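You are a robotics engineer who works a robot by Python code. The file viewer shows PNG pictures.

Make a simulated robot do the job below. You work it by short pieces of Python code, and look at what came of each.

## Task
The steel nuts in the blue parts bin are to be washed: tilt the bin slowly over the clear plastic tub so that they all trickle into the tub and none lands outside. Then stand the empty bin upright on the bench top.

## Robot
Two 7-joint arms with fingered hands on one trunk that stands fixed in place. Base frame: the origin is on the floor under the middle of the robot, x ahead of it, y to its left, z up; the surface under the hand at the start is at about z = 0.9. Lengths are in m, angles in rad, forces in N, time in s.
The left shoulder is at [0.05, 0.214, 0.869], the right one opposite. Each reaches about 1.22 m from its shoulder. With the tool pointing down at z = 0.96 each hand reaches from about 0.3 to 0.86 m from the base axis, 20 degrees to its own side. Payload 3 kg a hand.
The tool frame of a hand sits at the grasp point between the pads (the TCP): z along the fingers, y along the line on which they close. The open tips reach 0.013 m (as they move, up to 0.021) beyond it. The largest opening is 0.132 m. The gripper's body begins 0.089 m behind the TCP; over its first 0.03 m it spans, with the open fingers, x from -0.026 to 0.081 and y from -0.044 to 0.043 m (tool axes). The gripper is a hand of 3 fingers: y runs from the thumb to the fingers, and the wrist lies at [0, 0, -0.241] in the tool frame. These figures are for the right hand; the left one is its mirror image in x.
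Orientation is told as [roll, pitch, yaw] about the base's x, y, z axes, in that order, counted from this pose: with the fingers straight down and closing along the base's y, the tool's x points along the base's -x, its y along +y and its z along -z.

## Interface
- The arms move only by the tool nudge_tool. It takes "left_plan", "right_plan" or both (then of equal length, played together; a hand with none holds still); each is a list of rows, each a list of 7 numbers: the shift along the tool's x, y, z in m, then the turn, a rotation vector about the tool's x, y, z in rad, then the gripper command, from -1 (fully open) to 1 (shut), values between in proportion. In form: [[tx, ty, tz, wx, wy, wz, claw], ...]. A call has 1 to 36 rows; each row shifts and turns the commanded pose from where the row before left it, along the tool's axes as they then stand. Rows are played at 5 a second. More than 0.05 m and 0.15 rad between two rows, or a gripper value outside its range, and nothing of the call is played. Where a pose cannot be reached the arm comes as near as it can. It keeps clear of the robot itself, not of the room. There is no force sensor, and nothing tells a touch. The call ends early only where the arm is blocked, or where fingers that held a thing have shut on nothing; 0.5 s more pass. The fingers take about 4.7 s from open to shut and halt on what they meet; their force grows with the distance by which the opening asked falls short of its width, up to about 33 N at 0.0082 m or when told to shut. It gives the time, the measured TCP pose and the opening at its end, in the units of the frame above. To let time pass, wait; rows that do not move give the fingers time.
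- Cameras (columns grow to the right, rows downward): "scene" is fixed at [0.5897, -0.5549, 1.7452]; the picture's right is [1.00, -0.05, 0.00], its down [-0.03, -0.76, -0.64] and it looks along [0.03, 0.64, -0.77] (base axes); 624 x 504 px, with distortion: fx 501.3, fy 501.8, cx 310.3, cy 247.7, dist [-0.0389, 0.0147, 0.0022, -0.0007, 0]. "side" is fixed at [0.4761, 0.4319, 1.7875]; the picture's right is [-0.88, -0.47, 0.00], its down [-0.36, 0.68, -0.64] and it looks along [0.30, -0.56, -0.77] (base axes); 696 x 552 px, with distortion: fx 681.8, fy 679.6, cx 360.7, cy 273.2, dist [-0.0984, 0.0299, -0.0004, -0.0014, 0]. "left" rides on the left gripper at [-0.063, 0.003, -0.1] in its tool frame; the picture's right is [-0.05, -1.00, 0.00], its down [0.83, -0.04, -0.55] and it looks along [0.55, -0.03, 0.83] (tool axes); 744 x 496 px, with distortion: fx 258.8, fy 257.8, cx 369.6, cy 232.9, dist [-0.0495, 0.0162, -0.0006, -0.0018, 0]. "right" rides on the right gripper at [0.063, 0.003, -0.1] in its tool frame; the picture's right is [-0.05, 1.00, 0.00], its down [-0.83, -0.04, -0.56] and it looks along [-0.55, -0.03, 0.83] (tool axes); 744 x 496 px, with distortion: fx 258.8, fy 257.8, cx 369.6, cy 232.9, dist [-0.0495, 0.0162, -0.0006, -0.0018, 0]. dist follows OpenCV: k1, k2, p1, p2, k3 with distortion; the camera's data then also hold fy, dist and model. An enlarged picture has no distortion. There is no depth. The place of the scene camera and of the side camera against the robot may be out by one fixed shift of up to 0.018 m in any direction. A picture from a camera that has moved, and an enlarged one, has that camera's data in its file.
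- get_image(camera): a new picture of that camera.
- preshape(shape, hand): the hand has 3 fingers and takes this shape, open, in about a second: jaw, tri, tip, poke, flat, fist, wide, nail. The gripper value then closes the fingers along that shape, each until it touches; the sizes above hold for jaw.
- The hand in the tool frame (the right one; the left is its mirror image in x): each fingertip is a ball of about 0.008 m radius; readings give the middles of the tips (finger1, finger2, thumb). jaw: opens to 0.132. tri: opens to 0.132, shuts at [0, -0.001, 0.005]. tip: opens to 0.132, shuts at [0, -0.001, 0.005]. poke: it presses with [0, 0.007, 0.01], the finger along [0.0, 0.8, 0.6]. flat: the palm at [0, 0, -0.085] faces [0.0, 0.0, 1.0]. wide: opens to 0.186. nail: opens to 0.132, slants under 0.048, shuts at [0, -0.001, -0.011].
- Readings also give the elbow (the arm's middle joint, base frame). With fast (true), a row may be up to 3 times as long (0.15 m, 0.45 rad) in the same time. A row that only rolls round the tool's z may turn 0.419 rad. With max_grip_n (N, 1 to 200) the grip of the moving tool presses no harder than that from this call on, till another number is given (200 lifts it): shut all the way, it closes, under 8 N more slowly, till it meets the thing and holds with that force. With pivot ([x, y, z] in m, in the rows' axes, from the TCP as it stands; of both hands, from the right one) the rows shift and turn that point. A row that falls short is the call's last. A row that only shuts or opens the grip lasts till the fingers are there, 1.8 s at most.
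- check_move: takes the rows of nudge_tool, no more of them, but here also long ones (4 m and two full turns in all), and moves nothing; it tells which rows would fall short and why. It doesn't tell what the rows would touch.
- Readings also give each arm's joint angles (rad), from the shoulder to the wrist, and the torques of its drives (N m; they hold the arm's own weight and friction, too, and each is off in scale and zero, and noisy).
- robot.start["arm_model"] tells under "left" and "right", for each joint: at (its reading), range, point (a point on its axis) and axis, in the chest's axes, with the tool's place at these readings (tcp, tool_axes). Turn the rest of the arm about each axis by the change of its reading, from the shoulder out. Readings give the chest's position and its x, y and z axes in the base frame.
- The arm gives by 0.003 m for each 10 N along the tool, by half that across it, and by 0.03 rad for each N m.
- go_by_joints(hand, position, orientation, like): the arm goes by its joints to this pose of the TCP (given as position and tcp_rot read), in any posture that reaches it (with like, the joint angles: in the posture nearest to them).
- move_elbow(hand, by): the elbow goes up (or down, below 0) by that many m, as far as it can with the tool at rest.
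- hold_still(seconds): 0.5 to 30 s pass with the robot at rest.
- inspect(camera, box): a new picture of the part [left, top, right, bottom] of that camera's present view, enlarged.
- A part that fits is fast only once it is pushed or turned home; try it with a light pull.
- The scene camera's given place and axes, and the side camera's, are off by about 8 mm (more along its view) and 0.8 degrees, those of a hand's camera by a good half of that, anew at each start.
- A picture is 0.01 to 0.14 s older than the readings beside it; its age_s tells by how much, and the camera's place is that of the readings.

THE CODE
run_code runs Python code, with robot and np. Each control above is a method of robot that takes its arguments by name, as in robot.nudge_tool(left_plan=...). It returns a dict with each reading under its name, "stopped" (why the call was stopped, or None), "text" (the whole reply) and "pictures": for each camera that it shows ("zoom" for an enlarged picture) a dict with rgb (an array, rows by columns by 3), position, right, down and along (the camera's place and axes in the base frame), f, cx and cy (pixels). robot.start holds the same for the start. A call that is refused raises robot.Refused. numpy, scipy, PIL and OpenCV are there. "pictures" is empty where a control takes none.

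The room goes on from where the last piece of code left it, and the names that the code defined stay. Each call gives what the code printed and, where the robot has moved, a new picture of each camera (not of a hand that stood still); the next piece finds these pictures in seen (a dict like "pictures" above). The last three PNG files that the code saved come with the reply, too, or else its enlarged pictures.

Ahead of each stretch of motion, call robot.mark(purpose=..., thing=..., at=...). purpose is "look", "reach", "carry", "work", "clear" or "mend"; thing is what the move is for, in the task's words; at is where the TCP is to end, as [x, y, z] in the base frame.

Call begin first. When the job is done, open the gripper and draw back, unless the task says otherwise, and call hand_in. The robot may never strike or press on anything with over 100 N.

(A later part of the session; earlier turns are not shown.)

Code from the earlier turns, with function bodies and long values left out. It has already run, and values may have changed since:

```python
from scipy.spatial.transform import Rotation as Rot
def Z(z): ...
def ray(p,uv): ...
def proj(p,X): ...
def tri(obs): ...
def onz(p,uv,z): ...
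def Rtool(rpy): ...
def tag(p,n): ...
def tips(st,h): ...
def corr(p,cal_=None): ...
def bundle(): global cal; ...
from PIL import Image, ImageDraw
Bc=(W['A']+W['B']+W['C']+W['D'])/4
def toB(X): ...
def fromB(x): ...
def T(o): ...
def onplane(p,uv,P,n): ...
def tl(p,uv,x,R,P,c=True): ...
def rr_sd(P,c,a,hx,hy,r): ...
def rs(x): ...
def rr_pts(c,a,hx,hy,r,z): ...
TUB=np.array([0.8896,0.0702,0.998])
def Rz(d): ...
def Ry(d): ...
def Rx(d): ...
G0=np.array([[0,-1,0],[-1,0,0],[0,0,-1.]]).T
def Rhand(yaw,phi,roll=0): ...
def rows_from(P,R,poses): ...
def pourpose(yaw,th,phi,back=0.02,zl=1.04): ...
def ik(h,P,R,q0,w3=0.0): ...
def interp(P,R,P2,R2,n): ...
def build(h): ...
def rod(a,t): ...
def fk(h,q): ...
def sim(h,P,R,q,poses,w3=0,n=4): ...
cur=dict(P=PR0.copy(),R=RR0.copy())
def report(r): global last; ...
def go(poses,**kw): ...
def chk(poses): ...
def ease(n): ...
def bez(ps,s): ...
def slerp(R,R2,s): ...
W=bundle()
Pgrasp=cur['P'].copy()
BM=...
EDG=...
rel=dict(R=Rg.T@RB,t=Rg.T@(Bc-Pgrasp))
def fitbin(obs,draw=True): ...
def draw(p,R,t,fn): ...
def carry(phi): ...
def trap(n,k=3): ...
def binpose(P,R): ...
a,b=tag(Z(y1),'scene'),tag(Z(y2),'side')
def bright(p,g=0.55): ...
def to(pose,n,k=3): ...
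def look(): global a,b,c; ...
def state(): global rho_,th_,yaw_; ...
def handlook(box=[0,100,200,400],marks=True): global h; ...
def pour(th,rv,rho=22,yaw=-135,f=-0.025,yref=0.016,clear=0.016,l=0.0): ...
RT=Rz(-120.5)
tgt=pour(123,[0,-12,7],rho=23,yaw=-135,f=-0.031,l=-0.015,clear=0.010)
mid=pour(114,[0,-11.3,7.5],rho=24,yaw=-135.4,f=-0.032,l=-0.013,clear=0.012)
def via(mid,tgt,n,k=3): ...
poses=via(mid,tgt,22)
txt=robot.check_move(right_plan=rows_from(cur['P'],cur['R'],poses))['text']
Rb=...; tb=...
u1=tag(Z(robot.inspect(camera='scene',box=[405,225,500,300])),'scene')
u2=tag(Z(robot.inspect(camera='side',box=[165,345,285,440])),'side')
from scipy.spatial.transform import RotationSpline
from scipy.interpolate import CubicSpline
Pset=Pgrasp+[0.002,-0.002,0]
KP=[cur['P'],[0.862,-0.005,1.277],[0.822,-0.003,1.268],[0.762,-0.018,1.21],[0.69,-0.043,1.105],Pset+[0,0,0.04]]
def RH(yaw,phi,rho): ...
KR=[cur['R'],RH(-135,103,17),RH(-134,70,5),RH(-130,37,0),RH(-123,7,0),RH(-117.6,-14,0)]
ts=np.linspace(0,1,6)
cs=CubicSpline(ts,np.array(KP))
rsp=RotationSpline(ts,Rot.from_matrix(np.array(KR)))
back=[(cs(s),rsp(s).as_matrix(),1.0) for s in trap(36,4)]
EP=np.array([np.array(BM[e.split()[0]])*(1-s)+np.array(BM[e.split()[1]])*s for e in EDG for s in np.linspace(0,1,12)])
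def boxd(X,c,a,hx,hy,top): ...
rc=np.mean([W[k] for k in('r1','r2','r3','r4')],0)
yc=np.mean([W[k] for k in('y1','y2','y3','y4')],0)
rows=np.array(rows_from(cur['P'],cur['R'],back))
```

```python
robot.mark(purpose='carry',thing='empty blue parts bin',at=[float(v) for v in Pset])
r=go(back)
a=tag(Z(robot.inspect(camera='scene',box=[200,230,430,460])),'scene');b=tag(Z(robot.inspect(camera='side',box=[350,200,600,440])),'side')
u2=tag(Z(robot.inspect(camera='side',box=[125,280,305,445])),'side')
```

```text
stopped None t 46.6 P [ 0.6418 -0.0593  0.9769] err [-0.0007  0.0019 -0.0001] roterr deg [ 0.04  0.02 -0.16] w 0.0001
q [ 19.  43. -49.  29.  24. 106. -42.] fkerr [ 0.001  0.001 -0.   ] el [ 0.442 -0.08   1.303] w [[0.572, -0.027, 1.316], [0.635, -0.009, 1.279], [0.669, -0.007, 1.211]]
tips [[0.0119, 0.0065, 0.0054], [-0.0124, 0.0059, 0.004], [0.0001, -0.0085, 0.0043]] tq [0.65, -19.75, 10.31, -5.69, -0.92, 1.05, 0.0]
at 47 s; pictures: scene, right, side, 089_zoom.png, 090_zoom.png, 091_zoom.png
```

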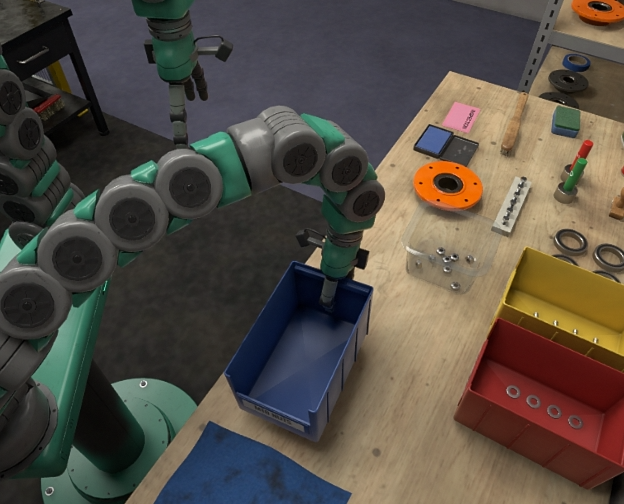

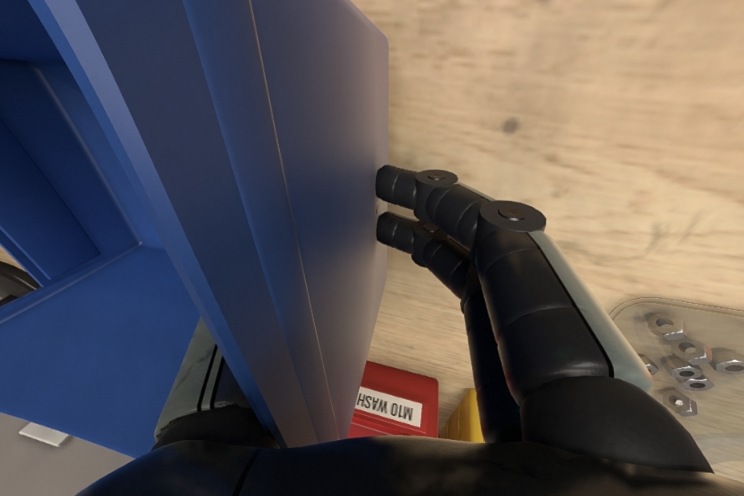

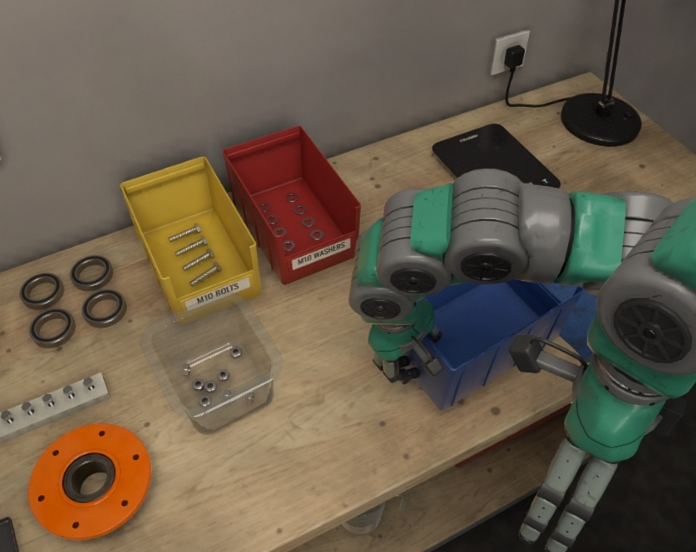

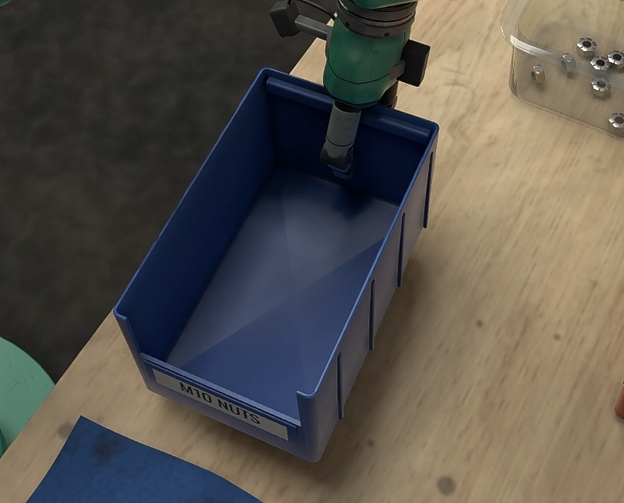

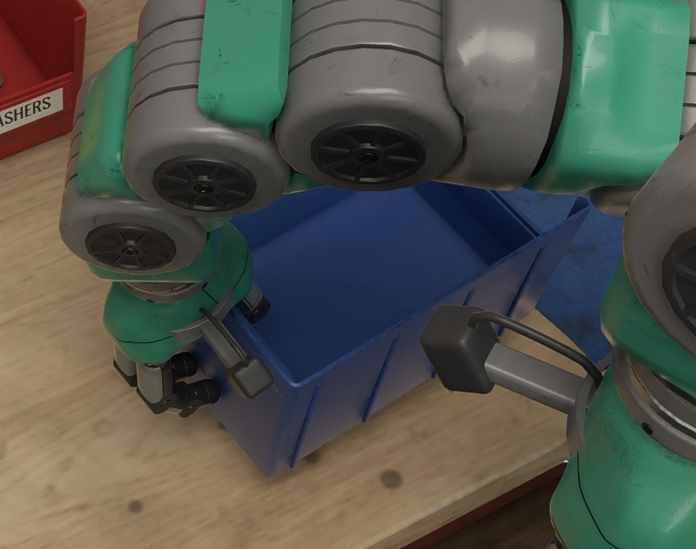

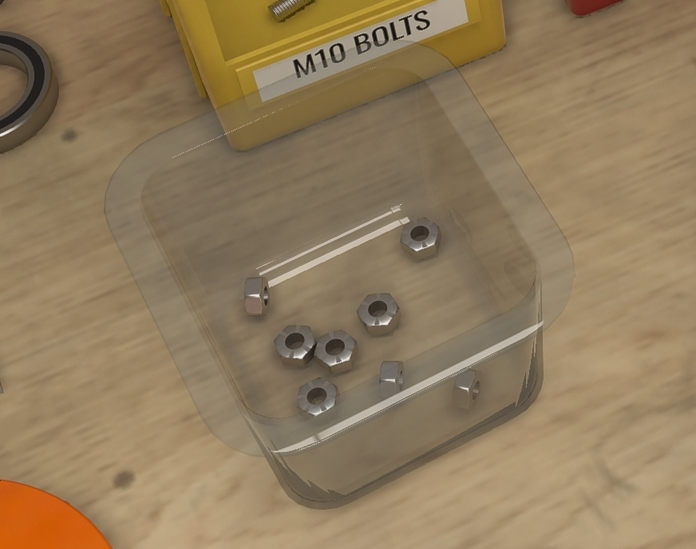

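```python
rel['R']=G0.T@Ry(13);rel['t']=-rel['R']@np.array([-.1144,0,.037])
Rb,tb=fitbin([(a,dict(A=(264,69),B=(437,125),C=(314,397),D=(116,311),lC=(300,428),lD=(140,355))),(b,dict(A=(296,387),D=(587,204),Ab=(269,476)))])
Rs=Rz(-117.5)@rel['R'].T
Ps=Bc+[0.003,-0.002,0]-Rs@rel['t'];Ps[2]-=0.001;print(Ps,np.degrees(Rot.from_matrix(cur['R'].T@Rs).as_rotvec()))
assert abs(Ps[2]-0.937)<0.005
robot.mark(purpose='carry',thing='empty blue parts bin',at=[float(v) for v in Ps])
P0_,R0__=cur['P'].copy(),cur['R'].copy()
r=go([(P0_+(Ps-P0_)*s,slerp(R0__,Rs,min(1,s*1.3)),1.0) for s in ease(7)])
a=tag(Z(robot.inspect(camera='scene',box=[210,260,410,460])),'scene');b=tag(Z(robot.inspect(camera='side',box=[370,220,590,440])),'side')
```

```text
res 2.16 shift [-0.0012  0.0006 -0.0025] rot change deg [ 2.8  0.5 -0.3]
yaw -117.8 tilt -0.5 roll 2.8 tcp in bin [-0.1144  0.0015  0.0394] lip [ 0.5333 -0.2616  1.0063] lowest 0.9351
[ 0.6446 -0.0622  0.9391] [-0.4605  2.6418 -1.0123]
stopped None t 48.3 P [ 0.6455 -0.0625  0.9395] err [ 0.0009 -0.0003  0.0004] roterr deg [-0.02  0.05  0.19] w 0.0002
q [ 19.  46. -49.  31.  24. 103. -43.] fkerr [-0.001  0.     0.   ] el [ 0.458 -0.088  1.282] w [[0.59, -0.037, 1.285], [0.651, -0.019, 1.243], [0.681, -0.017, 1.174]]
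tips [[0.0112, 0.0063, 0.0047], [-0.0121, 0.006, 0.004], [0.0001, -0.0085, 0.0043]] tq [0.35, -20.17, 8.85, -6.38, -0.65, 1.02, -0.02]
at 48 s; pictures: scene, right, side, 094_zoom.png, 095_zoom.png
```

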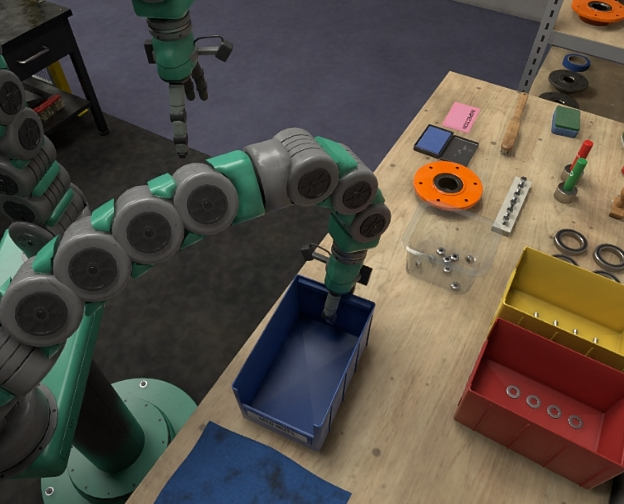

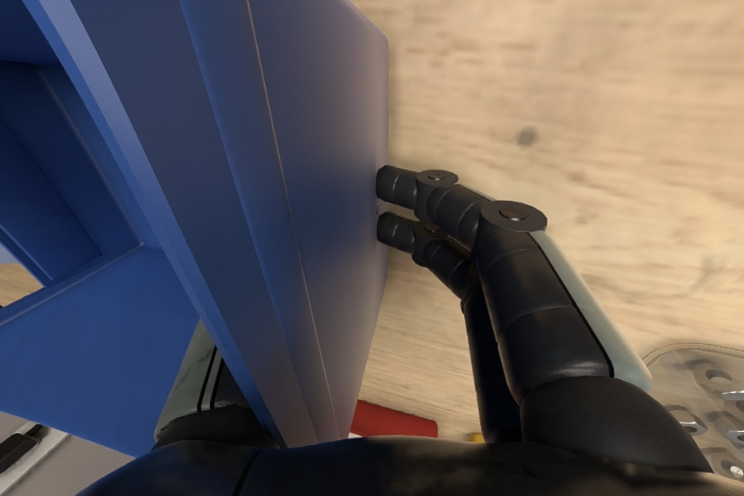

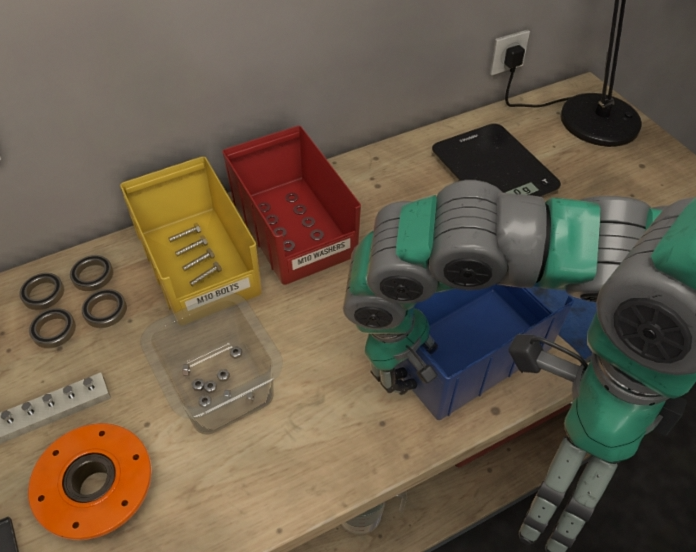

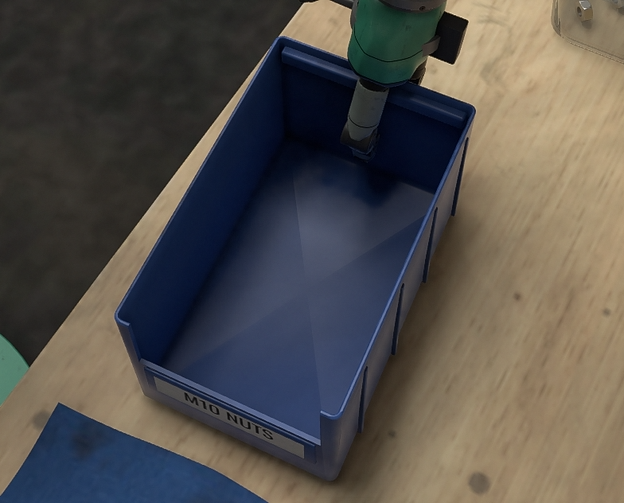

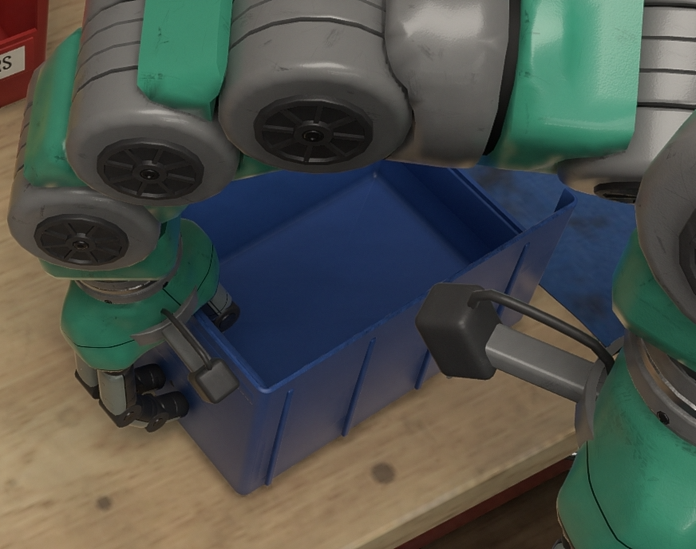

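```python
print(T([(a,(281,38)),(b,(264,393))])[0],T([(a,(117,318)),(b,(573,199))])[0])
r=go([(cur['P']+[0,0,-0.0025],cur['R'],1.0)])
Pup=cur['P']+[-0.03,-0.03,0.19]
robot.mark(purpose='clear',thing='empty blue parts bin',at=[float(v) for v in Pup])
r=go([(cur['P'].copy(),cur['R'],0.05)])
```

```text
[ 0.5805 -0.0286  1.0248] [ 0.4737 -0.2327  1.0251]
stopped None t 48.9 P [ 0.6443 -0.0626  0.9366] err [-0.0003 -0.0004 -0.    ] roterr deg [0.15 0.13 0.29] w 0.0003
q [ 19.  47. -49.  31.  24. 103. -43.] fkerr [0. 0. 0.] el [ 0.46  -0.088  1.28 ] w [[0.591, -0.038, 1.282], [0.652, -0.02, 1.241], [0.682, -0.017, 1.171]]
tips [[0.0112, 0.0063, 0.0047], [-0.0121, 0.006, 0.004], [0.0001, -0.0085, 0.0043]] tq [0.28, -18.98, 8.91, -4.59, -0.6, 0.31, 0.01]
stopped None t 50.4 P [ 0.6453 -0.0614  0.9368] err [0.0007 0.0008 0.0002] roterr deg [0.15 0.13 0.29] w 0.0621
q [ 19.  46. -49.  32.  24. 103. -43.] fkerr [-0.001 -0.001 -0.   ] el [ 0.458 -0.087  1.281] w [[0.59, -0.037, 1.282], [0.651, -0.019, 1.24], [0.681, -0.017, 1.171]]
tips [[0.0121, 0.0378, 0.0047], [-0.0122, 0.0388, 0.0046], [-0.0004, -0.0413, 0.0043]] tq [0.21, -15.3, 7.67, -3.8, -0.36, 0.17, -0.03]
at 50 s; pictures: scene, right, side
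```

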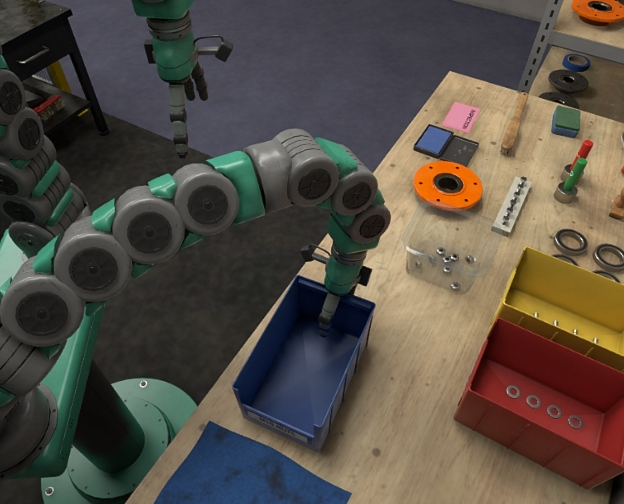

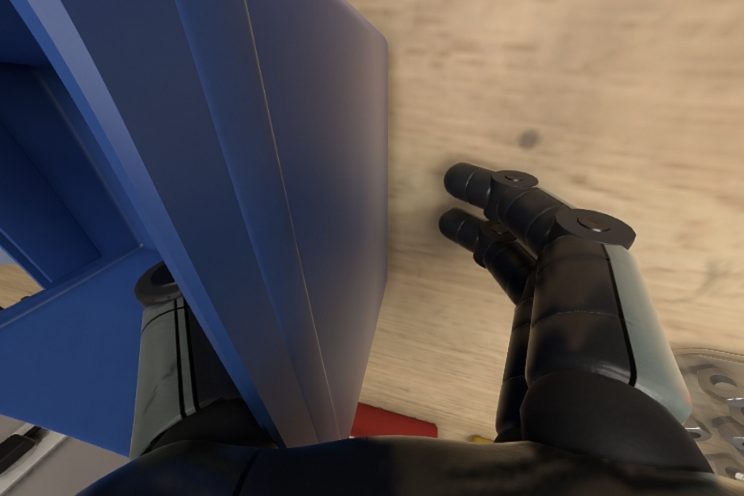

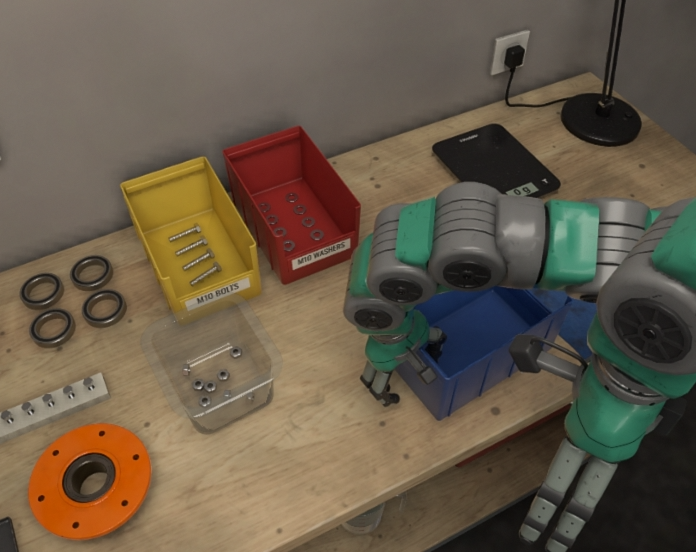

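```python
P0_,R0__=cur['P'].copy(),cur['R'].copy()
Pup=P0_+[-0.05,-0.04,0.23];Rup=Rhand(-117.6,8)
poses=[(bez([P0_,P0_+[0,0,.1],P0_+[0,0,.2],Pup],s),slerp(R0__,Rup,s),max(-1,0.05-0.085*(i+1))) for i,s in enumerate(ease(13))]
txt=robot.check_move(right_plan=rows_from(cur['P'],cur['R'],poses))['text'];print(txt)
if txt.startswith('every'):
    robot.mark(purpose='clear',thing='empty blue parts bin',at=[float(v) for v in Pup])
    r=go(poses)
    robot.inspect(camera='scene',box=[210,180,520,460]);robot.inspect(camera='side',box=[125,280,305,445])
```

```text
every row is in reach
right fingertips at the last pose, as now bent (base frame): [[0.602, -0.062, 1.167], [0.623, -0.073, 1.167], [0.576, -0.137, 1.157]]
stopped None t 53.4 P [ 0.5939 -0.1005  1.1667] err [-0.0007  0.0017  0.0001] roterr deg [-0.08 -0.16 -0.12] w 0.1318
q [ 16.  19. -26.  52.  33. 102. -60.] fkerr [ 0.001 -0.001 -0.002] el [ 0.325 -0.147  1.448] w [[0.46, -0.146, 1.486], [0.532, -0.14, 1.463], [0.579, -0.131, 1.404]]
tips [[0.0123, 0.0734, 0.0049], [-0.012, 0.0734, 0.0059], [-0.0005, -0.0749, 0.0039]] tq [-0.1, -11.31, 5.54, -4.17, 0.39, -0.14, -0.02]
at 53 s; pictures: scene, right, side, 102_zoom.png, 103_zoom.png
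```

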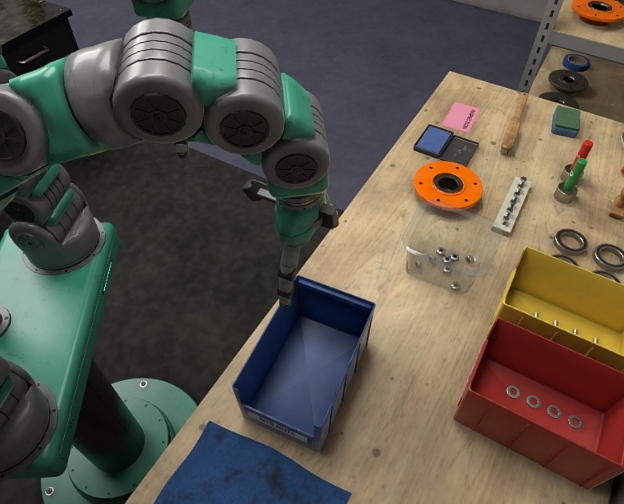

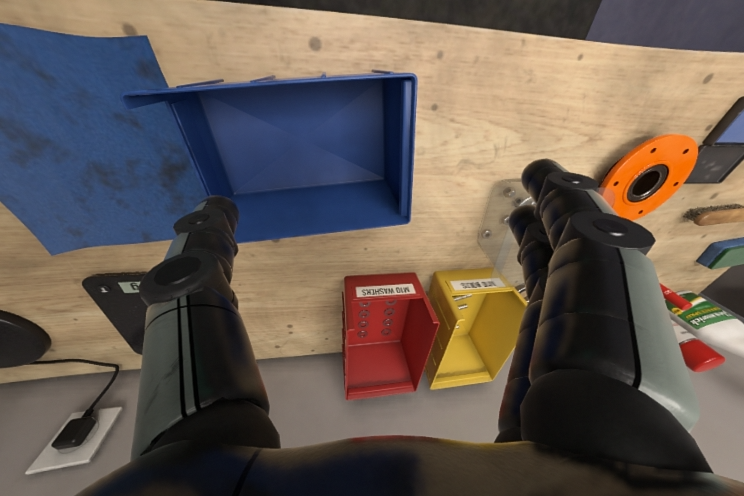

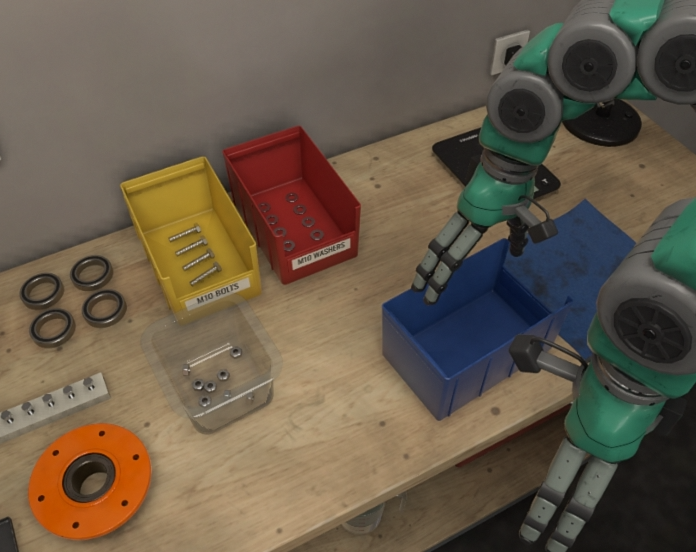

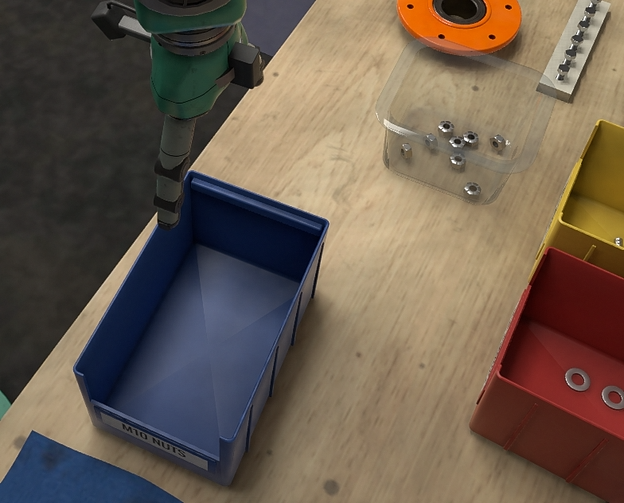

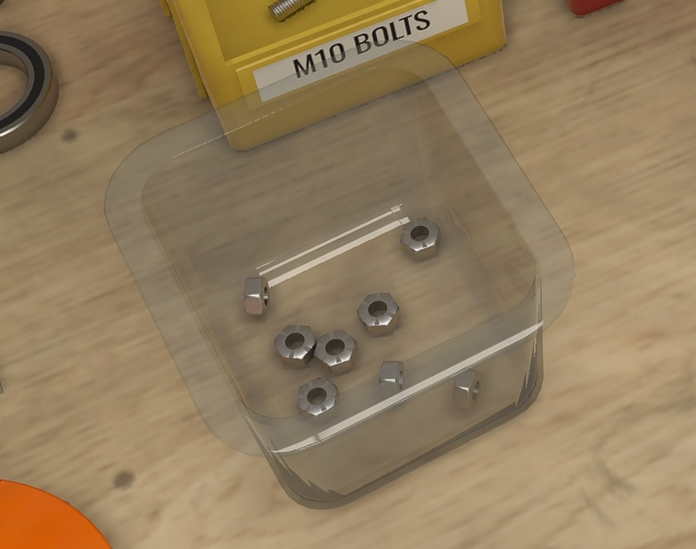

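Request:
hand_in()

```text
Handed in.
```

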